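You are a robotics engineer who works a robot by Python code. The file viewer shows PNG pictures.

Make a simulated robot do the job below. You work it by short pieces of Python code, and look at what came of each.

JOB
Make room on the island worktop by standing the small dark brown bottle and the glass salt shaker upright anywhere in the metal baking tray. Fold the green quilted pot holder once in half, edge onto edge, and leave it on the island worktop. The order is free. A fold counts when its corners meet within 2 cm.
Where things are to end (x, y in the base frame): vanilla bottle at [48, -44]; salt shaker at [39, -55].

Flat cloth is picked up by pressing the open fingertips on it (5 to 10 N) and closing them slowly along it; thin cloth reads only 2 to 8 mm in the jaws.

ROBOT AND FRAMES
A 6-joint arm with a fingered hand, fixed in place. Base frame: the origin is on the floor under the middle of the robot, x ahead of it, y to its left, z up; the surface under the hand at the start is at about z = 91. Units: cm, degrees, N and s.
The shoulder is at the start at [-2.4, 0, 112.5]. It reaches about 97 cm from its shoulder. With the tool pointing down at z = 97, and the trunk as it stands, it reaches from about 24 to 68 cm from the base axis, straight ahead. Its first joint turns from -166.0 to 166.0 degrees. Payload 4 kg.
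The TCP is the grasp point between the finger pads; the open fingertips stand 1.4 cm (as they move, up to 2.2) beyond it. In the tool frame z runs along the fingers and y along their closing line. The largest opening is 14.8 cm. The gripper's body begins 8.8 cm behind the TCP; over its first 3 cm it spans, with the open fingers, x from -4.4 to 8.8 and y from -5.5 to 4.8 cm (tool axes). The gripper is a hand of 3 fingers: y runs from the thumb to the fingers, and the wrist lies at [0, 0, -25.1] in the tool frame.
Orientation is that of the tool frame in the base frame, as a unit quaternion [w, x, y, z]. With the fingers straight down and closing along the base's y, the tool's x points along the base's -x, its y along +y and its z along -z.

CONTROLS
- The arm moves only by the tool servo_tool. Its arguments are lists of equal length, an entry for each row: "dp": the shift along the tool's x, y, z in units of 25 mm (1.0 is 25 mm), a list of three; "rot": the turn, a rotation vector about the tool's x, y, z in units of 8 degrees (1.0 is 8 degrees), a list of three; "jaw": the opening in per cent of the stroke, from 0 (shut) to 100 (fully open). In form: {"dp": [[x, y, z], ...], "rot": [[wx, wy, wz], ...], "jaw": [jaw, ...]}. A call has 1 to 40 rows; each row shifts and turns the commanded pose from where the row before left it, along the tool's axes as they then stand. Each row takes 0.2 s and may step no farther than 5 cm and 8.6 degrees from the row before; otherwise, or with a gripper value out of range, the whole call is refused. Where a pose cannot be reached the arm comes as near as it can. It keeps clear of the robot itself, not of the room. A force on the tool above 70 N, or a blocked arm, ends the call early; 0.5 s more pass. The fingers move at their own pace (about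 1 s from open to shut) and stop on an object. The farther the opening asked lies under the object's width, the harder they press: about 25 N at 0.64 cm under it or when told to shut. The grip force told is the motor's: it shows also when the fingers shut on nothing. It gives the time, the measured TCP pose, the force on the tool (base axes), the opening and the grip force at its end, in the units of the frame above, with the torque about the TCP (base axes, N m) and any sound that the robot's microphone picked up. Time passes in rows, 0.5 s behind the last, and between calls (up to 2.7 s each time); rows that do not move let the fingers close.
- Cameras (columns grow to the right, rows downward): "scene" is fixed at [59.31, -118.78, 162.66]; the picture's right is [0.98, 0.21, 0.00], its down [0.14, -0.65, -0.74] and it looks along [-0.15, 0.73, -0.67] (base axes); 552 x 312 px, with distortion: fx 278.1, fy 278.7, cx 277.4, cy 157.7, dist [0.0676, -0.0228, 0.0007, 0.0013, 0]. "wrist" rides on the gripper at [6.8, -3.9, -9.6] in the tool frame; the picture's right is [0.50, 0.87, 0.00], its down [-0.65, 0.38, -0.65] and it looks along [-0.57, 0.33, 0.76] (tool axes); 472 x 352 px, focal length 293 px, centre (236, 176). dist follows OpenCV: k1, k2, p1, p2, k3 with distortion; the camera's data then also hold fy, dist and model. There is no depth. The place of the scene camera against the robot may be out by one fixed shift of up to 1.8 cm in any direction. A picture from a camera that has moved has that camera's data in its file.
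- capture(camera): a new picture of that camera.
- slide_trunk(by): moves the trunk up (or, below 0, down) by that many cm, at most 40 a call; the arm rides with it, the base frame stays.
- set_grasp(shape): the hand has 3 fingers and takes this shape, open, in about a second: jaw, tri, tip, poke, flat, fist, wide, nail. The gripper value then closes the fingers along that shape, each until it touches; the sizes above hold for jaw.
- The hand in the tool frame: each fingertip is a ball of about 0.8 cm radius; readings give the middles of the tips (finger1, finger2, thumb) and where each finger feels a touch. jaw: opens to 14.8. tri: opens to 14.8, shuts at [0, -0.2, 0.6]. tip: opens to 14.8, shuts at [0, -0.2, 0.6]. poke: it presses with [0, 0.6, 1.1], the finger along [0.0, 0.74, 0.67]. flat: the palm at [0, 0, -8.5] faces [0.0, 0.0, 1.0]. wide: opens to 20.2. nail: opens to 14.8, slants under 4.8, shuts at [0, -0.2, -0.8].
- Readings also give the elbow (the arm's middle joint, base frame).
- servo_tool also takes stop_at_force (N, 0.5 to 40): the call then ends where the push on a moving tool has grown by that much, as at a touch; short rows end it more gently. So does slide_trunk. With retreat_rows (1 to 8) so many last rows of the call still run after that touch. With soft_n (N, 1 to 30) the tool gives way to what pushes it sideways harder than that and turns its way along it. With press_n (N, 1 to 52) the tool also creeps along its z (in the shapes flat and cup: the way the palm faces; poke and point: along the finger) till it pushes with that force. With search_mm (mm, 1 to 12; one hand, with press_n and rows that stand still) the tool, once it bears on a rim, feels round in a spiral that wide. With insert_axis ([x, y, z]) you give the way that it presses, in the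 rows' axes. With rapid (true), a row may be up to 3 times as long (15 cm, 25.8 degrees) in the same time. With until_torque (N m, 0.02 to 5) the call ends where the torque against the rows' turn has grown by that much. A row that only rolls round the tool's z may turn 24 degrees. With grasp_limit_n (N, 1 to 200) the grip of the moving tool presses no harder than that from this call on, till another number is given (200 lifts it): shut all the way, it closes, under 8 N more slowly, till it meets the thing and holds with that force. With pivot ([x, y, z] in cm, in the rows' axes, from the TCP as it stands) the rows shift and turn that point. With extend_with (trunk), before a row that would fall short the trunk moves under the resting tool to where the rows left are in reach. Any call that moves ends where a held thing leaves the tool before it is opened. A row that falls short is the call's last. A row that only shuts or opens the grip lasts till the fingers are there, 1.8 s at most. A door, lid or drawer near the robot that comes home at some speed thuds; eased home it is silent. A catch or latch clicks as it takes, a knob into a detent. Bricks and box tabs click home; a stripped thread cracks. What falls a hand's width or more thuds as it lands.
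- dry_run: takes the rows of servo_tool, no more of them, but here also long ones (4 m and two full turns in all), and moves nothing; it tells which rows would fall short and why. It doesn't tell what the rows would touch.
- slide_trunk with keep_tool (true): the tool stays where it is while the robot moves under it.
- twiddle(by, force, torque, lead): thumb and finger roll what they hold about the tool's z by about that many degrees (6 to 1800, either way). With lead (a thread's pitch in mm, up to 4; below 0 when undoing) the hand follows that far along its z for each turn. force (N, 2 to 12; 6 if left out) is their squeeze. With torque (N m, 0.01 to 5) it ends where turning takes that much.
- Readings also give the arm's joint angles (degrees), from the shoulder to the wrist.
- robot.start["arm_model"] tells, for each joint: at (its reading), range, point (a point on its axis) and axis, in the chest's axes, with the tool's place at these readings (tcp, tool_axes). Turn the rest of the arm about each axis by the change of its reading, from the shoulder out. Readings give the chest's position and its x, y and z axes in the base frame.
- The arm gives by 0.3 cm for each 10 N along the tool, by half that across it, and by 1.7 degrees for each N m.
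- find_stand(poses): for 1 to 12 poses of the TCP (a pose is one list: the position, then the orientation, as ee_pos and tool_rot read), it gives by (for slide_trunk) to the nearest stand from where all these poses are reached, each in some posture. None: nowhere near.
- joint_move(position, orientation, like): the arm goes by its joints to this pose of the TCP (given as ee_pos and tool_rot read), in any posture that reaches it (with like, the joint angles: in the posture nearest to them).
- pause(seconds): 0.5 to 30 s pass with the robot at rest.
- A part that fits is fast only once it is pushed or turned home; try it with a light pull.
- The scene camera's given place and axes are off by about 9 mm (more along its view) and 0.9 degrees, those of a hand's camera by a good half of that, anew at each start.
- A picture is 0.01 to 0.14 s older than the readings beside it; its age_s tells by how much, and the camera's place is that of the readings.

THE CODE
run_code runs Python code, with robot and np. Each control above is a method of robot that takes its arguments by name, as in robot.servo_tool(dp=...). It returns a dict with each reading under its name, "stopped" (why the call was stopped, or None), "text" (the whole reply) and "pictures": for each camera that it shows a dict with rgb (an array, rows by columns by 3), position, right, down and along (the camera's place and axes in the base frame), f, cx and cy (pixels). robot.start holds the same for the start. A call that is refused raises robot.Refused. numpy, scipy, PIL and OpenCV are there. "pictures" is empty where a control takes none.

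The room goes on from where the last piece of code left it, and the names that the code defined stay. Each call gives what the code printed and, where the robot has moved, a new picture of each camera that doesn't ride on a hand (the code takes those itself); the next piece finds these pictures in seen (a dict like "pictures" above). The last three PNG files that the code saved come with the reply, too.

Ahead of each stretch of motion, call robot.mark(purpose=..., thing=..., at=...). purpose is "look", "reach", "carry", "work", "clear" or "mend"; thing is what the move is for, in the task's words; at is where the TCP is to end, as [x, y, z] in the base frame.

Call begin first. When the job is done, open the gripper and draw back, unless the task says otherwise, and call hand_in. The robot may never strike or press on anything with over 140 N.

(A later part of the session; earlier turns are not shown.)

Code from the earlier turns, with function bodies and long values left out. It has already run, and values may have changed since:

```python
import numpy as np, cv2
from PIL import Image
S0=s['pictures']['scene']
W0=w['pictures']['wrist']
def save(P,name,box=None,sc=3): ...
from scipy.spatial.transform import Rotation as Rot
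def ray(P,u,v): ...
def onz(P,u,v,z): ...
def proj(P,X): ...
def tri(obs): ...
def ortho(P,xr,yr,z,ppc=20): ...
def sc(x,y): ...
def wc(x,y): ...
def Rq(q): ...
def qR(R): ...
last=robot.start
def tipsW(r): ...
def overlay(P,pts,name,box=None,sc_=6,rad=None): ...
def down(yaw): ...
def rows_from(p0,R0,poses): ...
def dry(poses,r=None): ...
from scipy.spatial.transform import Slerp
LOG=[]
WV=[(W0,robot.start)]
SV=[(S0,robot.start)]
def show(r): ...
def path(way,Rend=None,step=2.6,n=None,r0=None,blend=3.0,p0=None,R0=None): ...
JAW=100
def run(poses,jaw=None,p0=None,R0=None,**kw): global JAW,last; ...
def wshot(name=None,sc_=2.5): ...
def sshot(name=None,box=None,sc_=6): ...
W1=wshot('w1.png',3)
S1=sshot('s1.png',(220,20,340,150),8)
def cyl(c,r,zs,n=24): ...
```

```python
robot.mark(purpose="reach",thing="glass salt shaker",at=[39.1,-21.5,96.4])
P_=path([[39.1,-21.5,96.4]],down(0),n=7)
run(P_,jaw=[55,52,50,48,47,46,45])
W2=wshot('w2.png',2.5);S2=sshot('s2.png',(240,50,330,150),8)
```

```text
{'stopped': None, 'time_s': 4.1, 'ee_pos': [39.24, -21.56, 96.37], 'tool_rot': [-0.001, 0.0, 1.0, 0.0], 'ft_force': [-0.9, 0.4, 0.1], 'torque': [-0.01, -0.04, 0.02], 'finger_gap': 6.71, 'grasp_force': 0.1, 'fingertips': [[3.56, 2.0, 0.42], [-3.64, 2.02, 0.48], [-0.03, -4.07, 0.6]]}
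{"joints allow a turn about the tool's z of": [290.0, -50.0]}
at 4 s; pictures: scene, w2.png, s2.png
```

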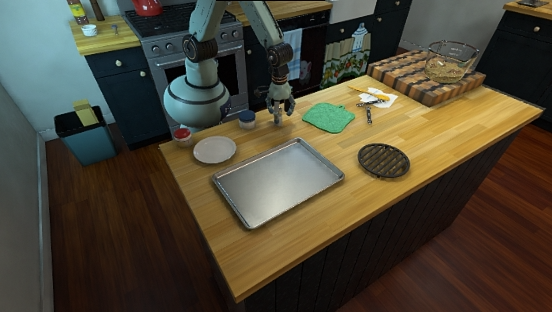

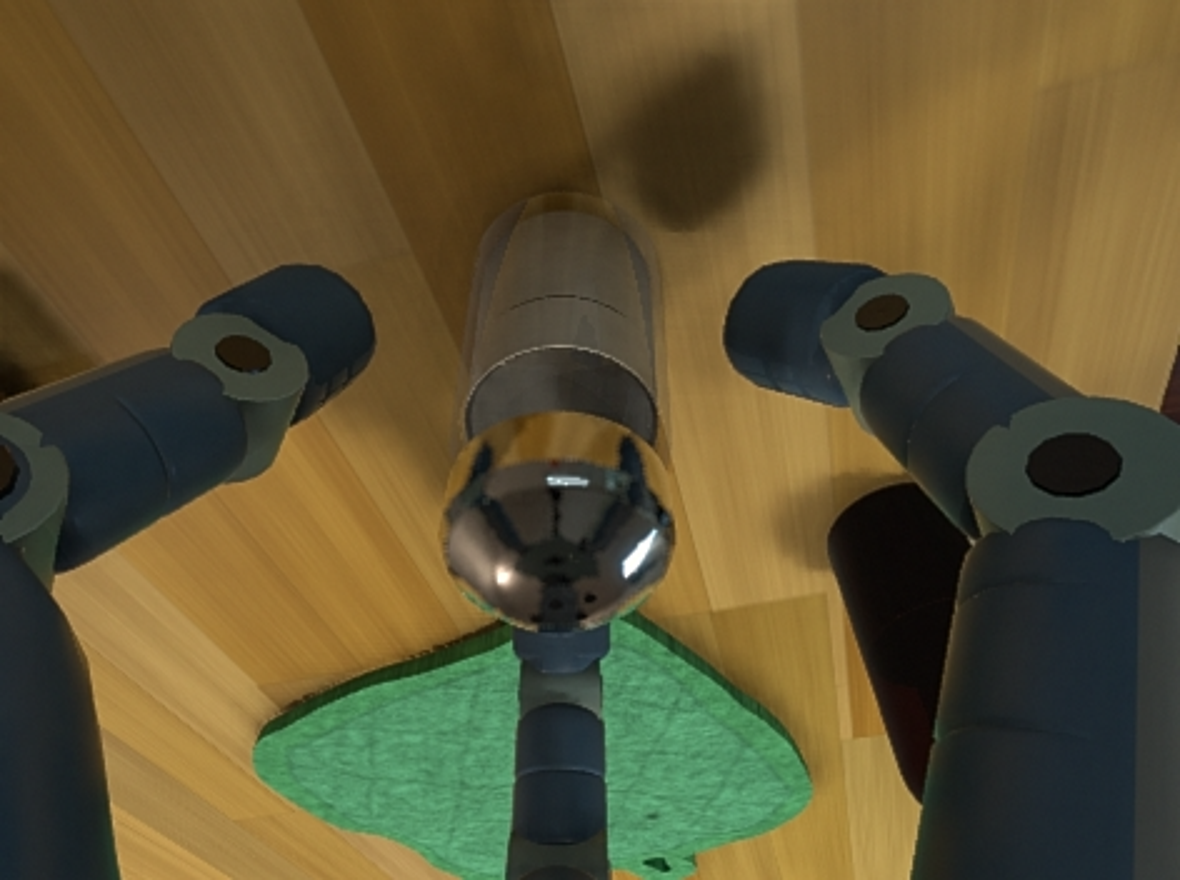

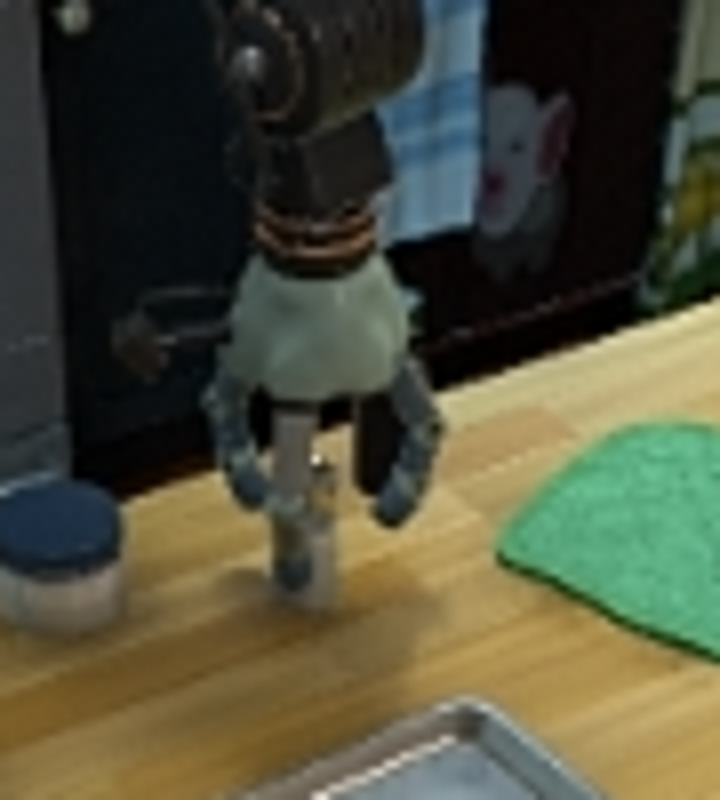

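```python
def hold(n): return [(np.array(last['ee_pos']),Rq(last['tool_rot']))]*n
r=run(hold(5),jaw=[36,29,23,15,0],grasp_limit_n=14)
print(r['text'])
W3=wshot('w3.png',2.5)
```

```text
{'stopped': None, 'time_s': 6.2, 'ee_pos': [39.22, -21.56, 96.37], 'tool_rot': [0.0, 0.0, 1.0, 0.0], 'ft_force': [0.1, 1.0, 0.0], 'torque': [-0.03, 0.01, 0.01], 'finger_gap': 4.02, 'grasp_force': 14.0, 'fingertips': [[2.02, 1.19, 0.47], [-1.9, 1.07, 0.32], [0.0, -2.63, 0.37]]}
{'mean force': [-0.13, -0.05, 0.11], 'touch': [[1.54, 0.88, 0.33], [-1.59, 0.8, 0.43], [-0.02, -2.05, 0.53]], "joints allow a turn about the tool's z of": [290.0, -50.0]}
time_s: 6.2
ee_pos: [39.22, -21.56, 96.37]
tool_rot: [0.0, 0.0, 1.0, 0.0]
ft_force: [0.1, 1.0, 0.0]
mean force: [-0.13, -0.05, 0.11]
torque: [-0.03, 0.01, 0.01]
finger_gap: 4.02
grasp_force: 14.0
shape: jaw
fingertips: [[2.02, 1.19, 0.47], [-1.9, 1.07, 0.32], [0.0, -2.63, 0.37]]
touch: [[1.54, 0.88, 0.33], [-1.59, 0.8, 0.43], [-0.02, -2.05, 0.53]]
joint angles: [28.3, 20.4, 0.0, 109.8, 5.3, 43.2, -121.9]
elbow: [16.42, -7.79, 144.21]
joints allow a turn about the tool's z of: [290.0, -50.0]
trunk travel left (down, up): [-27.5, 4.2]
chest position: [-5.36, 0.08, 113.04]
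chest axes: [[0.9912, 0.0, -0.1323], [0.0, 1.0, 0.0], [0.1323, 0.0, 0.9912]]
at 6 s; pictures: scene, w3.png
```

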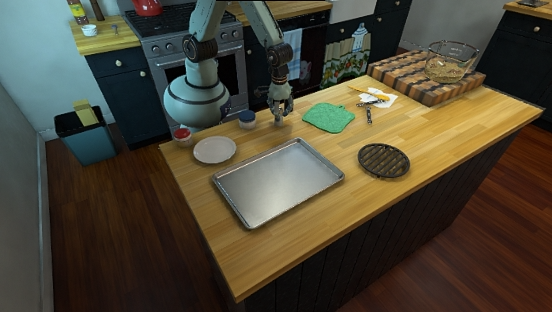

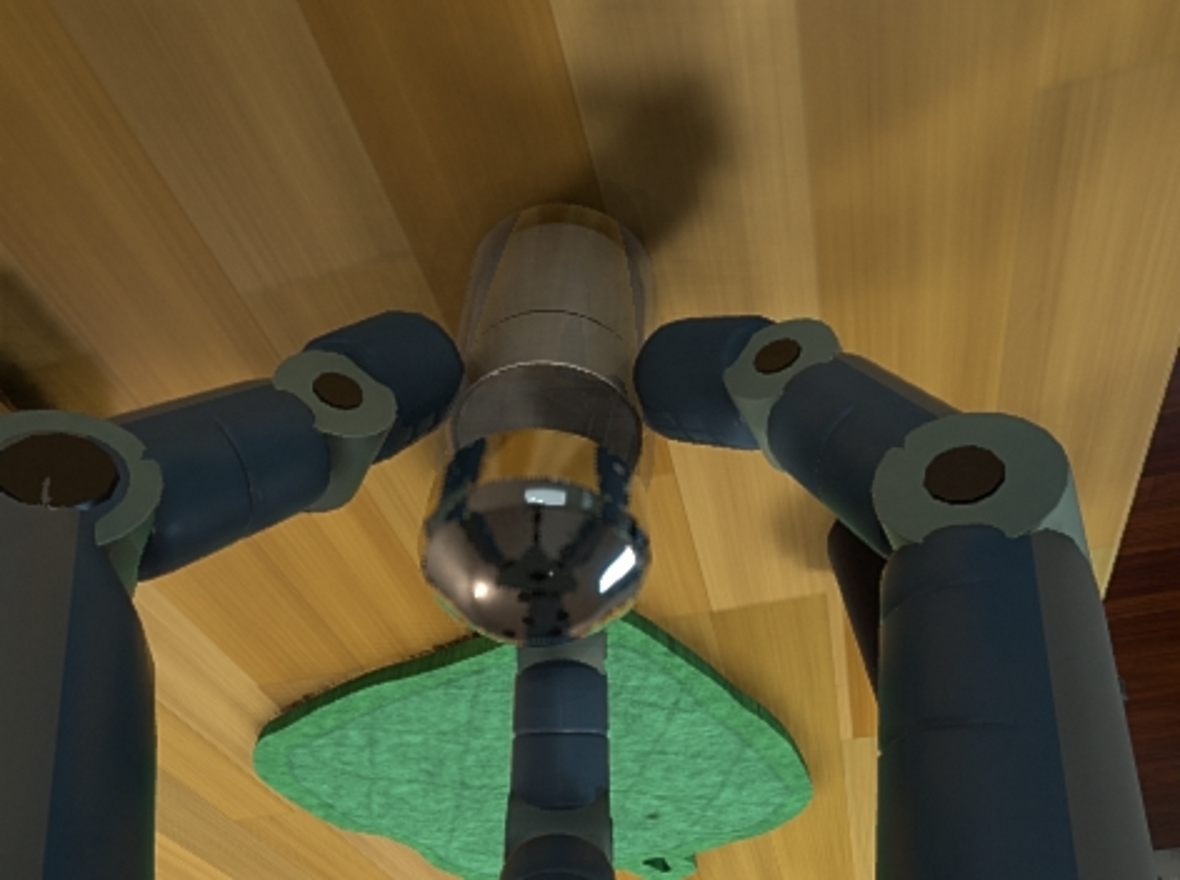

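```python
robot.mark(purpose="carry",thing="glass salt shaker",at=[39,-55,96.6])
run(path([[39.2,-21.8,104.5],[39,-54.8,104.5],[39,-54.8,98.2]],down(-22),step=2.8,blend=4.5),jaw=0)
W4=wshot('w4.png',2.5);S4=sshot('s4.png',(200,90,360,240),6)
```

```text
{'stopped': 'stopped in row 12: the held thing left the tool; the commanded pose is now the measured one', 'time_s': 8.9, 'ee_pos': [39.06, -35.62, 104.65], 'tool_rot': [0.002, 0.09, 0.996, 0.004], 'ft_force': [-0.2, -0.3, 0.6], 'torque': [0.02, 0.0, -0.03], 'finger_gap': 1.46, 'grasp_force': 0.0, 'fingertips': [[1.31, 0.74, 0.58], [-1.35, 0.78, 0.57], [-0.04, -1.78, 0.63]]}
{"joints allow a turn about the tool's z of": [290.0, -40.0], 'stopped in row 12': 'the held thing left the tool; the commanded pose is now the measured one'}
at 10 s; pictures: scene, w4.png, s4.png
```

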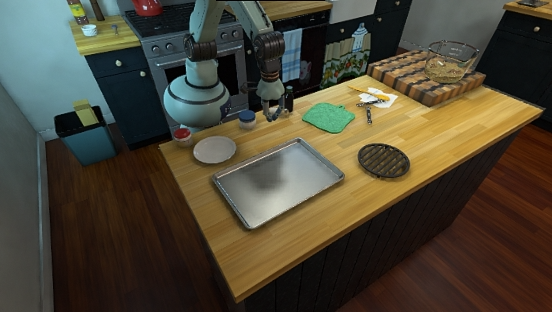

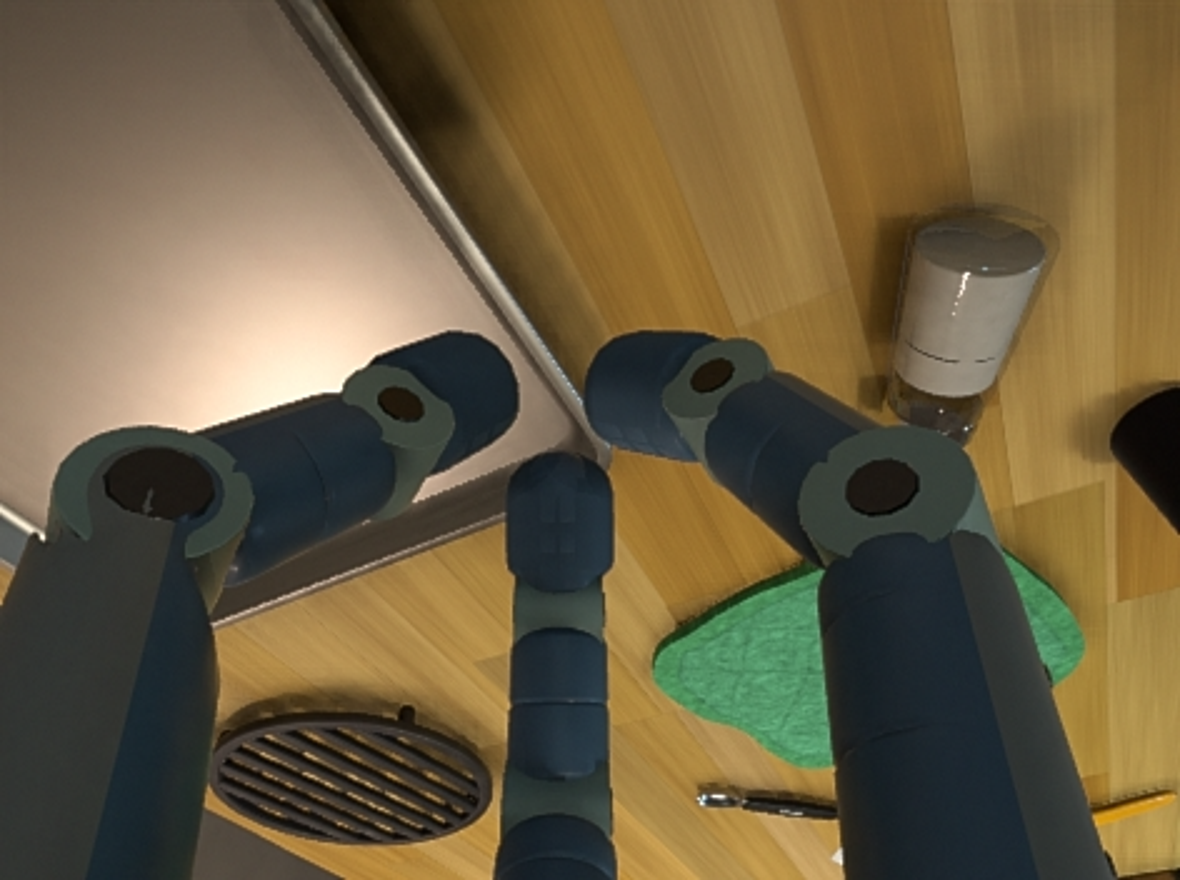

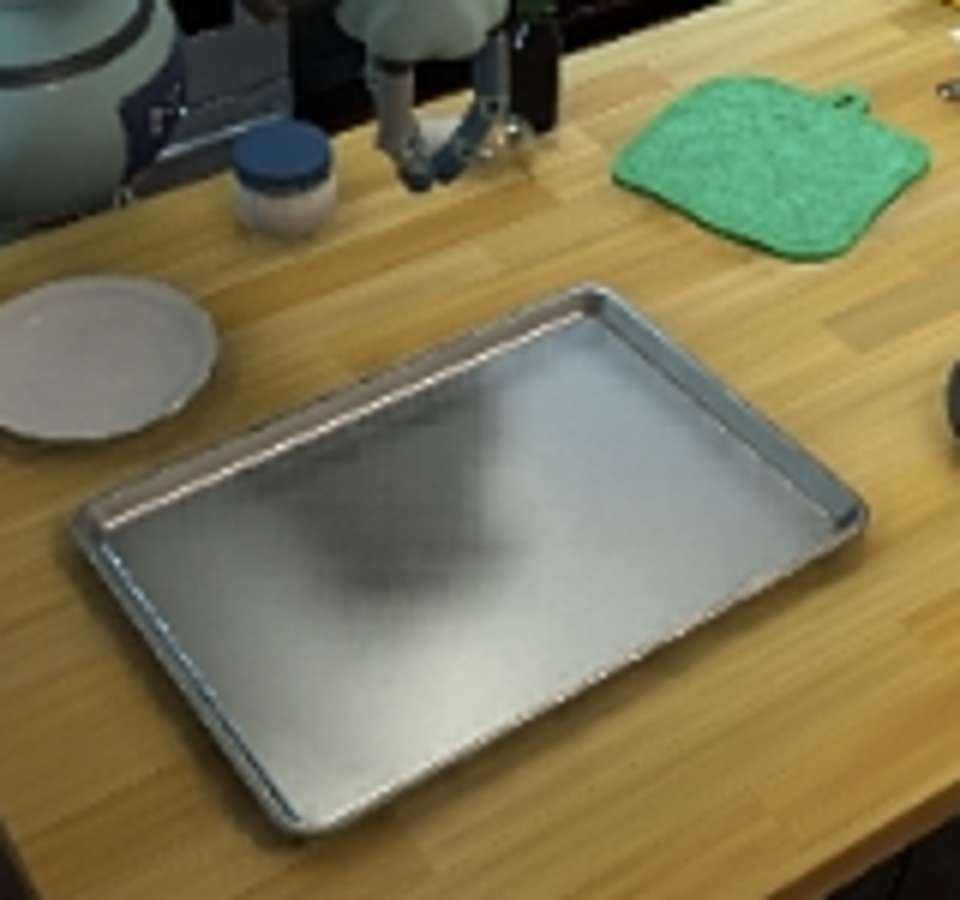

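```python
print(last['text'])
W5=wshot();S5=sshot('s5.png',(240,80,320,140),14)
save(W5,'w5.png',(300,60,472,220),7)
d=np.abs(W5['rgb'].astype(int)-W4['rgb'].astype(int)).sum(2);print(d.mean(),(d>60).sum())
Image.fromarray(ortho(W5,(25,60),(-35,0),92.85,30)).save('o1.png')
```

```text
time_s: 8.9
ee_pos: [39.06, -35.62, 104.65]
tool_rot: [0.002, 0.09, 0.996, 0.004]
ft_force: [-0.2, -0.3, 0.6]
torque: [0.02, 0.0, -0.03]
finger_gap: 1.46
grasp_force: 0.0
shape: jaw
fingertips: [[1.31, 0.74, 0.58], [-1.35, 0.78, 0.57], [-0.04, -1.78, 0.63]]
joint angles: [42.7, 25.2, 0.0, 87.5, 6.4, 61.9, -125.2]
elbow: [16.06, -13.06, 142.62]
joints allow a turn about the tool's z of: [290.0, -40.0]
trunk travel left (down, up): [-27.5, 4.2]
chest position: [-5.37, 0.1, 113.04]
chest axes: [[0.9912, -0.0001, -0.1322], [0.0, 1.0, -0.0002], [0.1322, 0.0001, 0.9912]]
stopped in row 12: the held thing left the tool; the commanded pose is now the measured one
60.346007078197225 35702
at 10 s; pictures: s5.png, w5.png, o1.png
```

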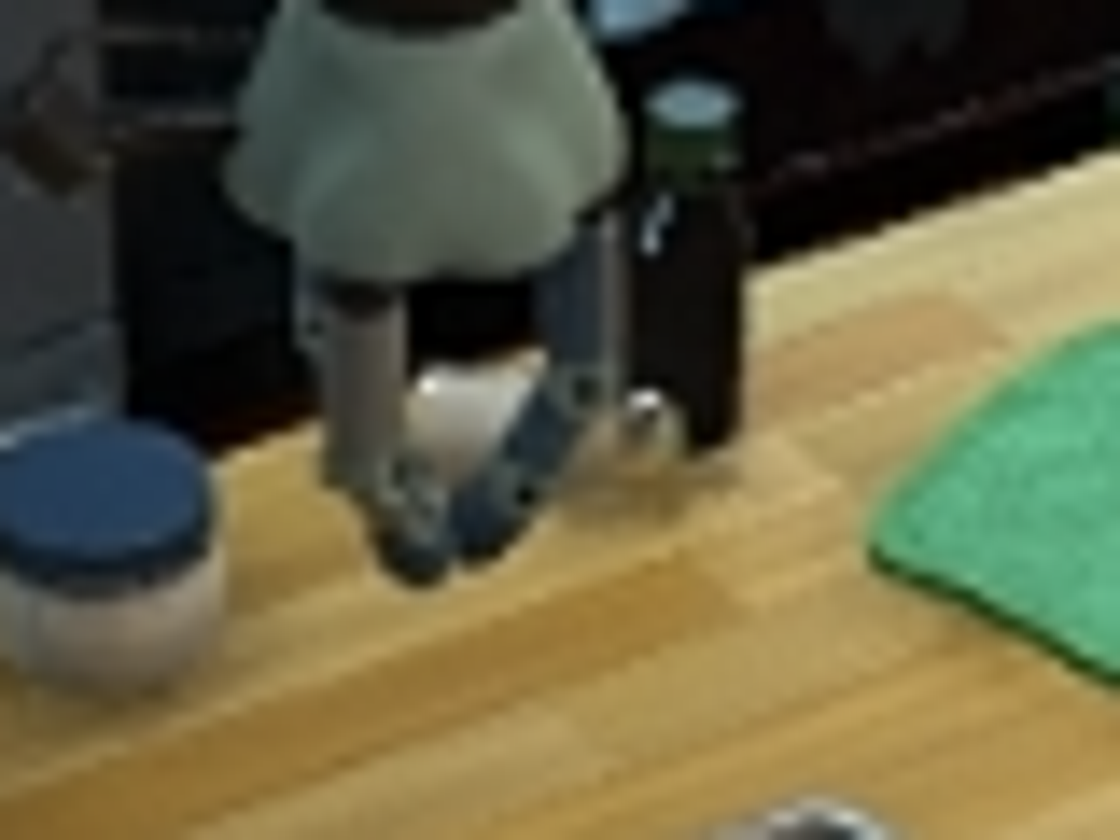

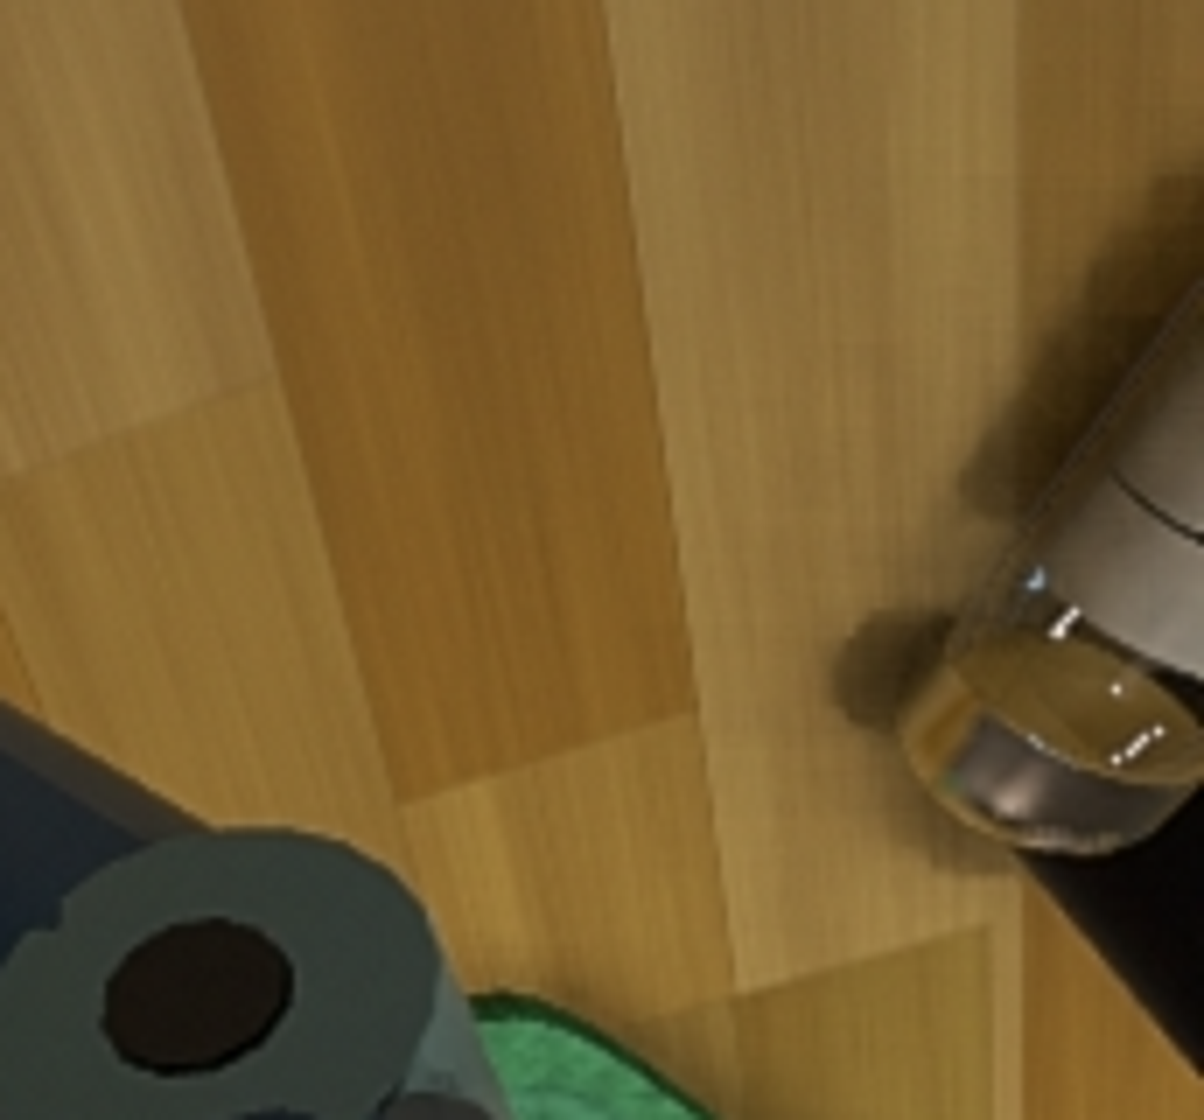

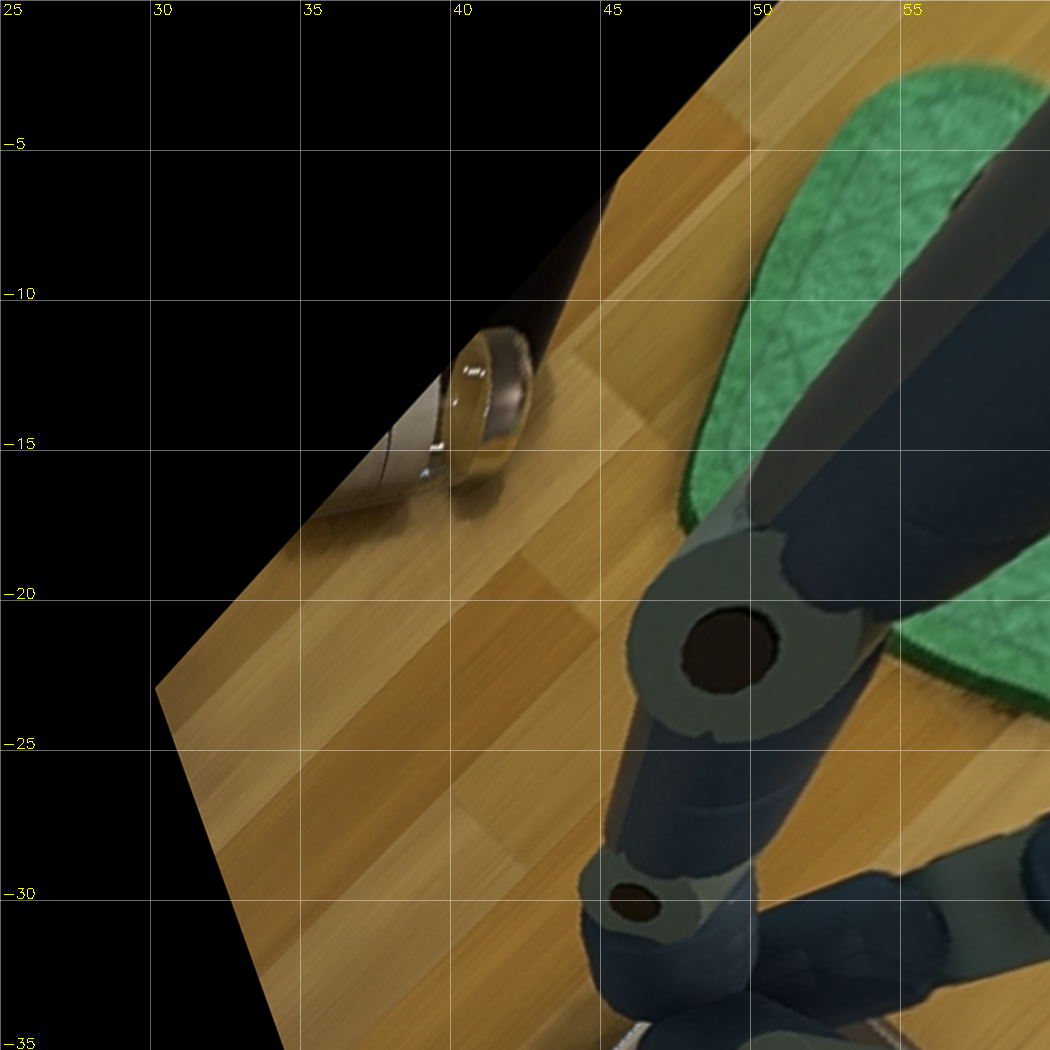

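```python
r_=robot.capture(camera='wrist');print(r_['text'],r_['taken']);W6=r_['pictures']['wrist']
S6=sshot('s5.png',(240,80,320,140),14)
save(W6,'w5.png',None,2.5)
d=np.abs(cv2.GaussianBlur(W5['rgb'],(5,5),0).astype(int)-cv2.GaussianBlur(W6['rgb'],(5,5),0).astype(int)).sum(2);print(d.mean(),(d>60).sum())
print(W6['position'],W5['position'],W4['position'])
```

```text
taken 
13.081549739984592 0
[ 31.62 -38.29 114.03] [ 31.62 -38.29 114.03] [ 31.54 -38.29 114.07]
at 10 s; pictures: s5.png, w5.png
```

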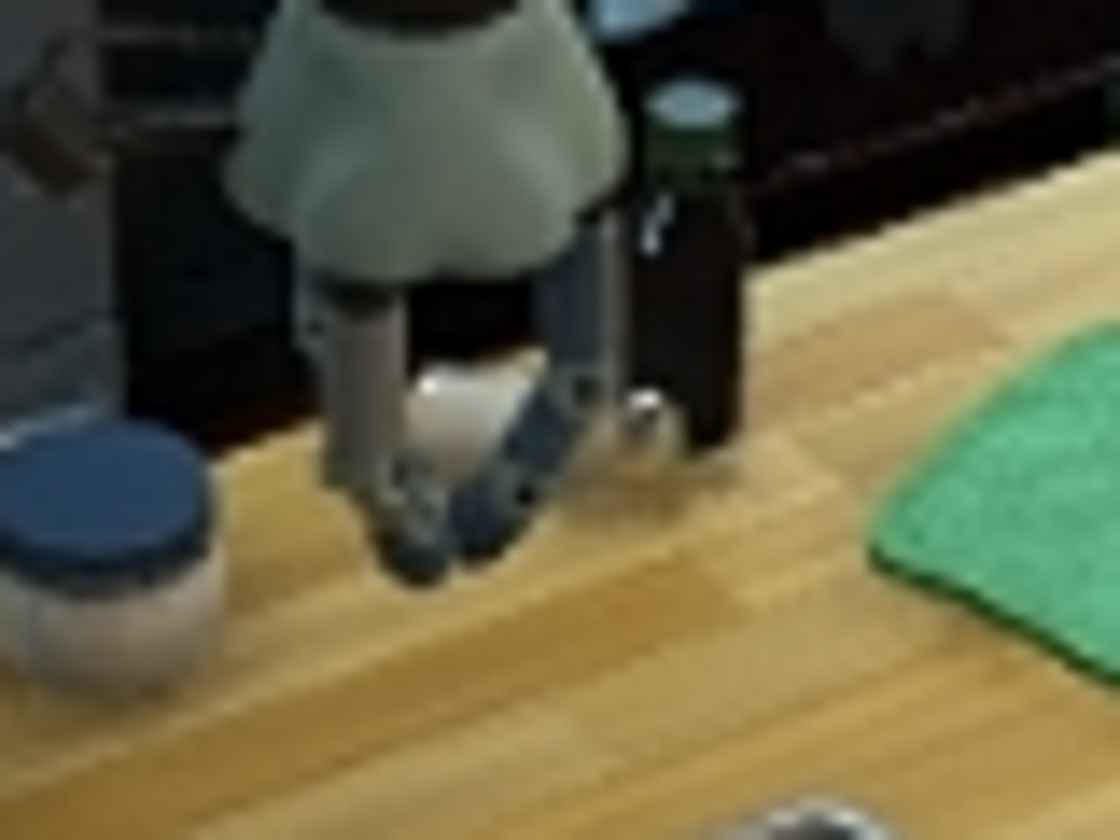

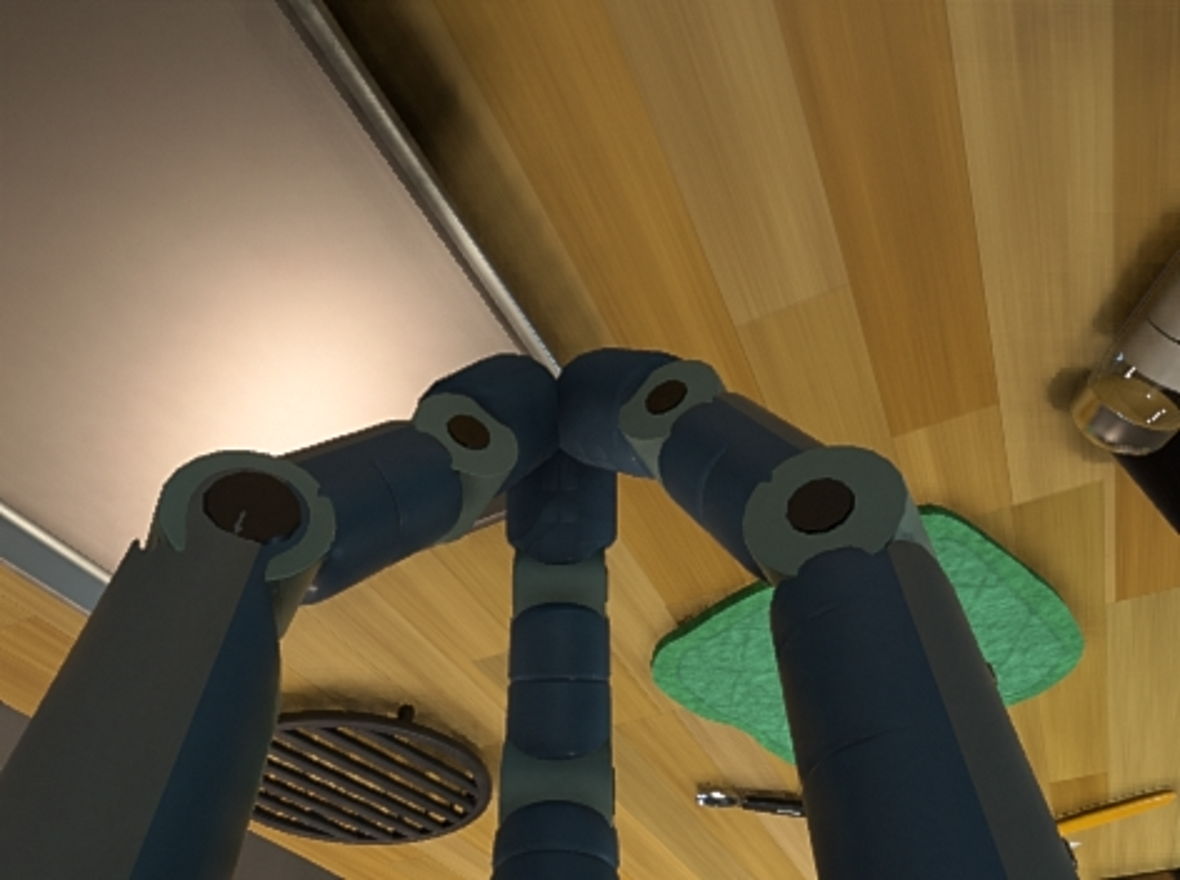

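```python
save(W2,'a.png',(120,60,340,280),5);save(W3,'b.png',(120,60,340,280),5);save(W4,'c.png',(320,60,472,220),7)
```

```text
at 10 s; pictures: a.png, b.png, c.png
```

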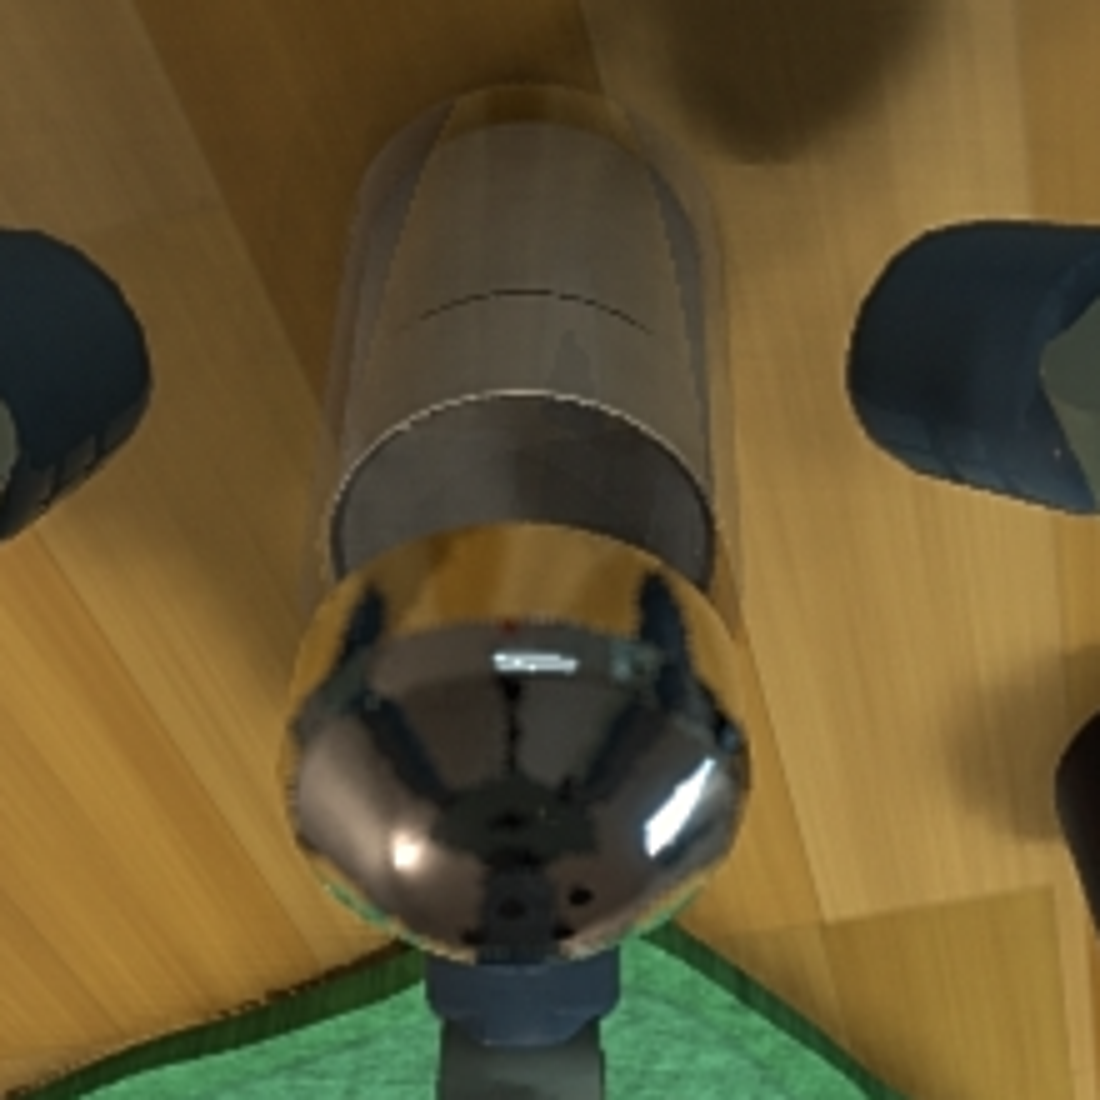

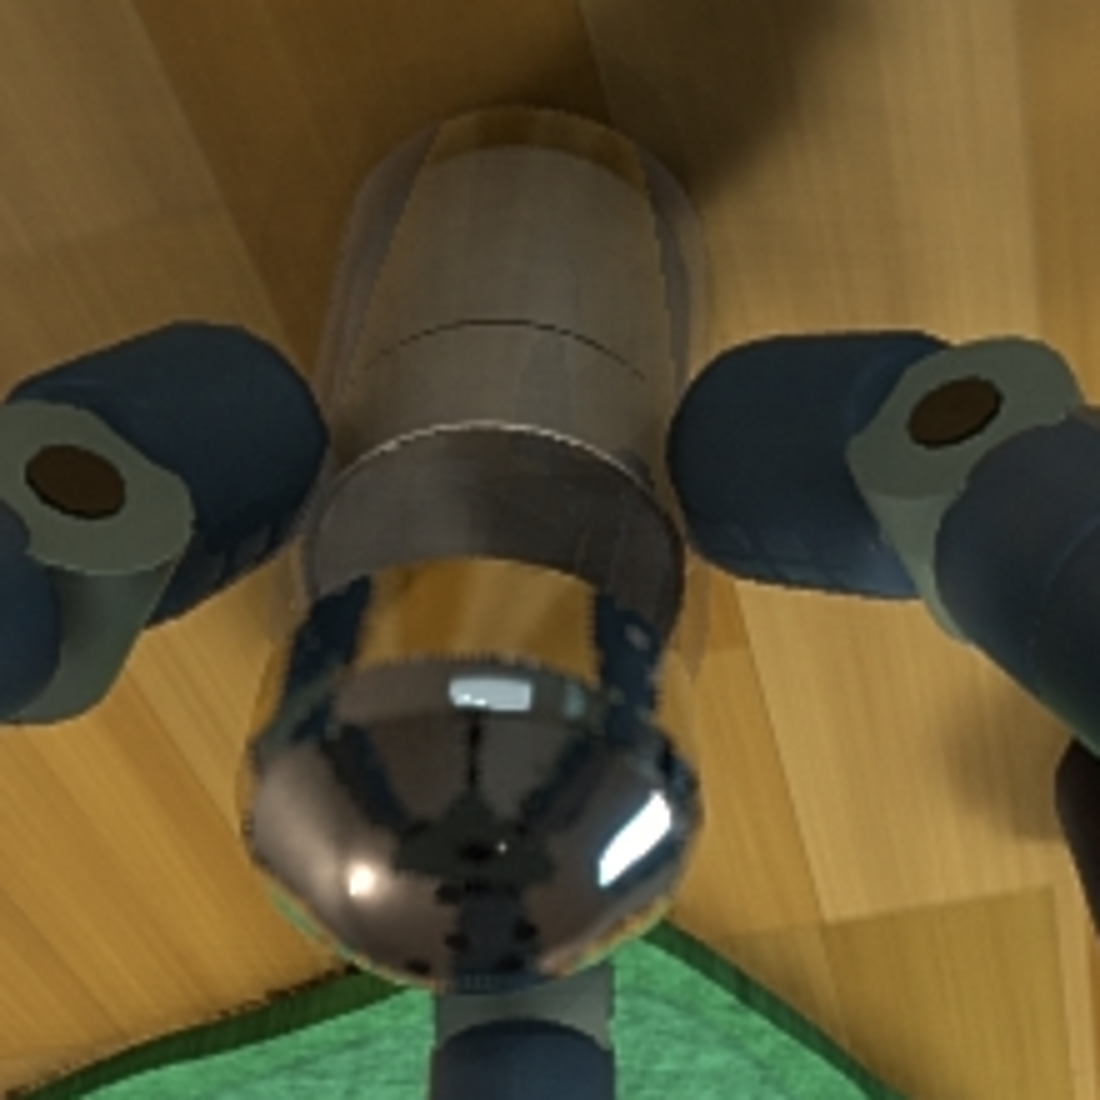

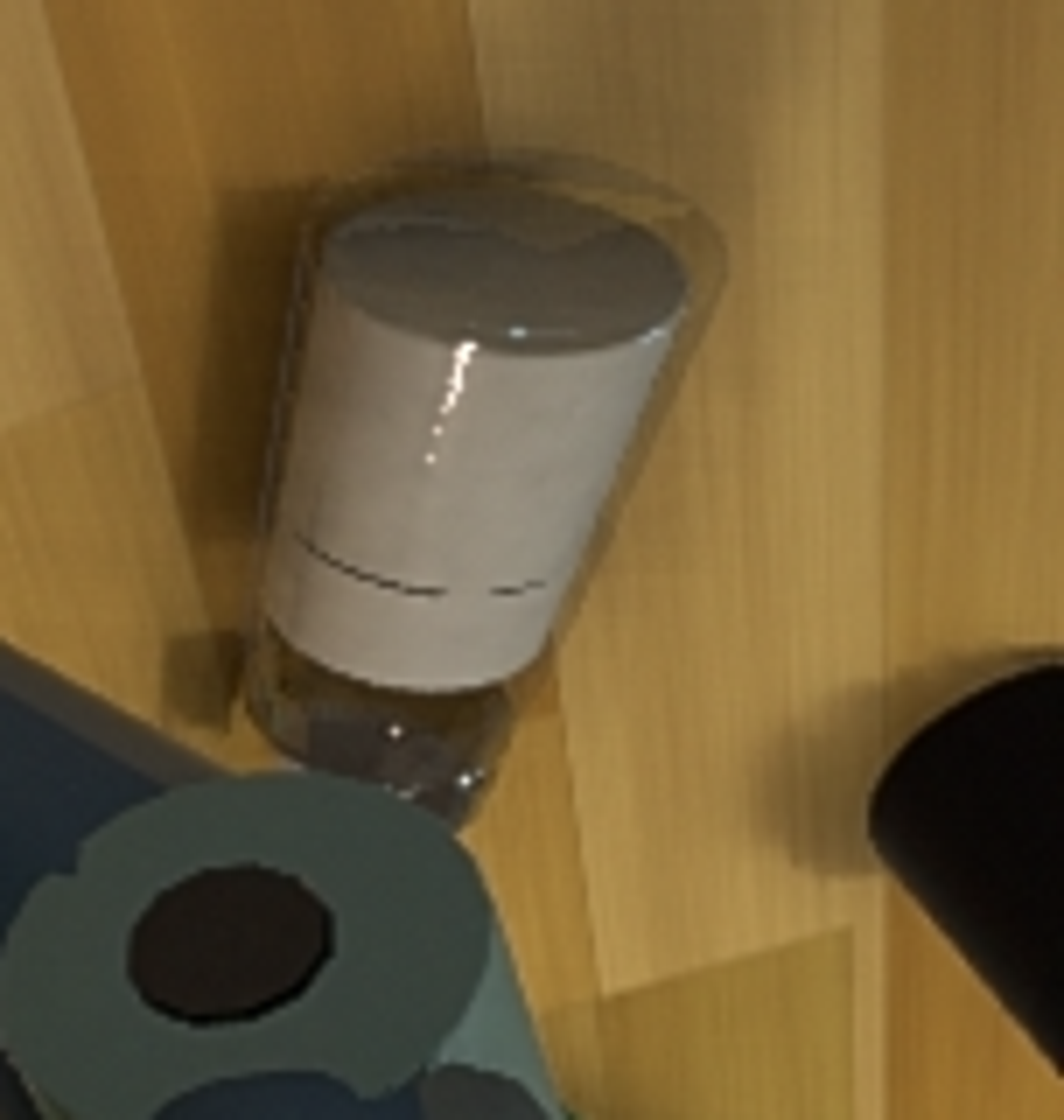

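```python
from scipy.optimize import least_squares
from scipy.ndimage import map_coordinates, gaussian_filter
def corr(P,x):
    # x: translation (right,down,along) cm, rotation vec deg in camera axes
    Q=dict(P);B=np.stack([P['right'],P['down'],P['along']],1);U,_,Vt=np.linalg.svd(B);B=U@Vt
    Q['position']=P['position']+B@x[:3];B2=B@Rot.from_rotvec(np.radians(x[3:6])).as_matrix()
    Q['right'],Q['down'],Q['along']=B2.T;return Q
def pj(P,X):
    Xc=X-P['position'];z=Xc@P['along'];x=Xc@P['right']/z;y=Xc@P['down']/z
    d=P.get('dist',None)
    if d is not None:
        r2=x*x+y*y;k=1+d[0]*r2+d[1]*r2*r2
        x,y=x*k+2*d[2]*x*y+d[3]*(r2+2*x*x),y*k+d[2]*(r2+2*y*y)+2*d[3]*x*y
    return np.stack([x*P['f']+P['cx'],y*P.get('fy',P['f'])+P['cy']],-1)
def woodmask(P):
    h=cv2.cvtColor(cv2.GaussianBlur(P['rgb'],(3,3),0),cv2.COLOR_RGB2HSV)
    m=((h[...,0]>=15)&(h[...,0]<=27)&(h[...,1]>110)&(h[...,2]>80)).astype('u1')
    return cv2.erode(m,np.ones((7,7),'u1'),borderValue=0)
GX,GY=np.meshgrid(np.arange(25,80,.125),np.arange(-45,10,.125))
def samp(P,z,sig):
    X=np.stack([GX,GY,np.full_like(GX,z)],-1);uv=pj(P,X).astype('f4')
    g=np.log(P['rgb'].astype('f4')[...,1]+5)
    a=cv2.remap(g,uv[...,0],uv[...,1],cv2.INTER_CUBIC,borderMode=cv2.BORDER_REPLICATE)
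    return cv2.GaussianBlur(a,(0,0),sig)-cv2.GaussianBlur(a,(0,0),sig*3),uv
def omask(P,z):
    X=np.stack([GX,GY,np.full_like(GX,z)],-1);uv=pj(P,X).astype('f4')
    m=cv2.remap(woodmask(P),uv[...,0],uv[...,1],cv2.INTER_NEAREST);m[((X-P['position'])@P['along'])<3]=0
    return cv2.erode(m,np.ones((11,11),'u1'))>0
def samp2(P,z,sig):
    X=np.stack([GX,GY,np.full_like(GX,z)],-1);uv=pj(P,X)
    g=np.log(P['rgb'].astype('f8')[...,1]+5)
    a=map_coordinates(g,[uv[...,1],uv[...,0]],order=1,mode='nearest')
    return cv2.GaussianBlur(a,(0,0),sig)-cv2.GaussianBlur(a,(0,0),sig*2.5)
def calib(views,x0,extra=None):
    x=np.array(x0,float)
    for sig in (3,1.8):
        M=[omask(corr(P,x),x[6]) for P in views]
        def f(x):
            I=[samp2(corr(P,x),x[6],sig) for P in views];r=[]
            for i in range(len(views)):
                for j in range(i):
                    m=(M[i]&M[j])[::3,::3];r.append((I[i]-I[j])[::3,::3][m]/0.012)
            r=np.concatenate(r);r=np.sign(r)*np.sqrt(2*(np.sqrt(1+r*r)-1))*0.3
            return np.r_[r,x[:3]/0.4,x[3:6]/0.4,(x[6]-91)/0.5,extra(x) if extra else []]
        s=least_squares(f,x,diff_step=None,x_scale=1,max_nfev=20);x=s.x;print(sig,x.round(3),s.cost,np.sqrt(np.diag(np.linalg.inv(s.jac.T@s.jac))).round(2))
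    return x
r6=last
def ex(x):
    c=np.array(r6['ee_pos'])+Rq(r6['tool_rot']).apply([0,0,0.5])
    return [(pj(corr(W6,x),c)[0]-223.1)/1.0]
XC=calib([W0,W1,W2,W6],[0.5,0,0,0,0,0,91],ex)
```

```text
3 [ 6.2000e-01 -2.4000e-02 -1.5900e-01  2.7200e-01 -1.2500e-01  4.9300e-01
  9.0974e+01] 1074.9142062733595 [0.03 0.2  0.23 0.05 0.04 0.04 0.3 ]
1.8 [ 4.9100e-01 -1.3900e-01  2.3000e-02  4.0400e-01  4.0000e-02  6.7700e-01
  9.0922e+01] 239.83710894840672 [0.02 0.2  0.23 0.04 0.03 0.03 0.31]
at 10 s; pictures: none, as the robot has not moved
```

```python
np.set_printoptions(suppress=True,precision=2)
C=lambda P: corr(P,XC)
def zc(x,y,box,s): return ((x+.5)/s-.5+box[0],(y+.5)/s-.5+box[1])
print('holes',tri([(C(W0),*zc(420,505,(260,40),8)),(C(W1),*wc(704,320)),(C(W2),*zc(512,907,(120,60),5))]))
print('bottle top',tri([(C(W0),*zc(1026,1082,(260,40),8)),(C(W1),*wc(1116,683))]))
def drawc(P,circles,name,box=None,sc_=4):
    if box is None: box=(0,0,P['rgb'].shape[1],P['rgb'].shape[0])
    im=np.array(Image.fromarray(P['rgb']).crop(box).resize((int((box[2]-box[0])*sc_),int((box[3]-box[1])*sc_)),Image.BICUBIC))
    for c,ax,r in circles:
        ax=np.array(ax,float);ax/=np.linalg.norm(ax);e1=np.cross(ax,[0.3,0.5,0.81]);e1/=np.linalg.norm(e1);e2=np.cross(ax,e1)
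        a=np.linspace(0,2*np.pi,60)[:,None];uv=pj(P,np.array(c)+r*(np.cos(a)*e1+np.sin(a)*e2))
        cv2.polylines(im,[((uv+.5-box[:2])*sc_).astype('i4')],True,(255,0,0),1,cv2.LINE_AA)
    if name: Image.fromarray(im).save(name)
    return im
Z=[0,0,1]
sx,sy=39.2,-21.6;bx,by=41.6,-8.8
cs=[([sx,sy,91.1],Z,2.05),([sx,sy,96.8],Z,1.6),([sx,sy,97.9],Z,1.53),([sx,sy,98.9],Z,1.53),([bx,by,91.1],Z,2.05),([bx,by,98.8],Z,2.05),([bx,by,100.7],Z,1.4),([bx,by,102.4],Z,1.4)]
drawc(C(W0),cs,'a.png',(260,40,420,200),7);drawc(C(W1),cs,'b.png',(190,10,420,250),5);drawc(C(W2),cs,'c.png',(150,60,400,330),4)
```

```text
holes (array([ 39.44, -21.37,  99.67]), [0.18, 0.13, 0.05])
bottle top (array([ 41.84,  -8.47, 101.96]), [0.05, 0.05])
at 10 s; pictures: a.png, b.png, c.png
```

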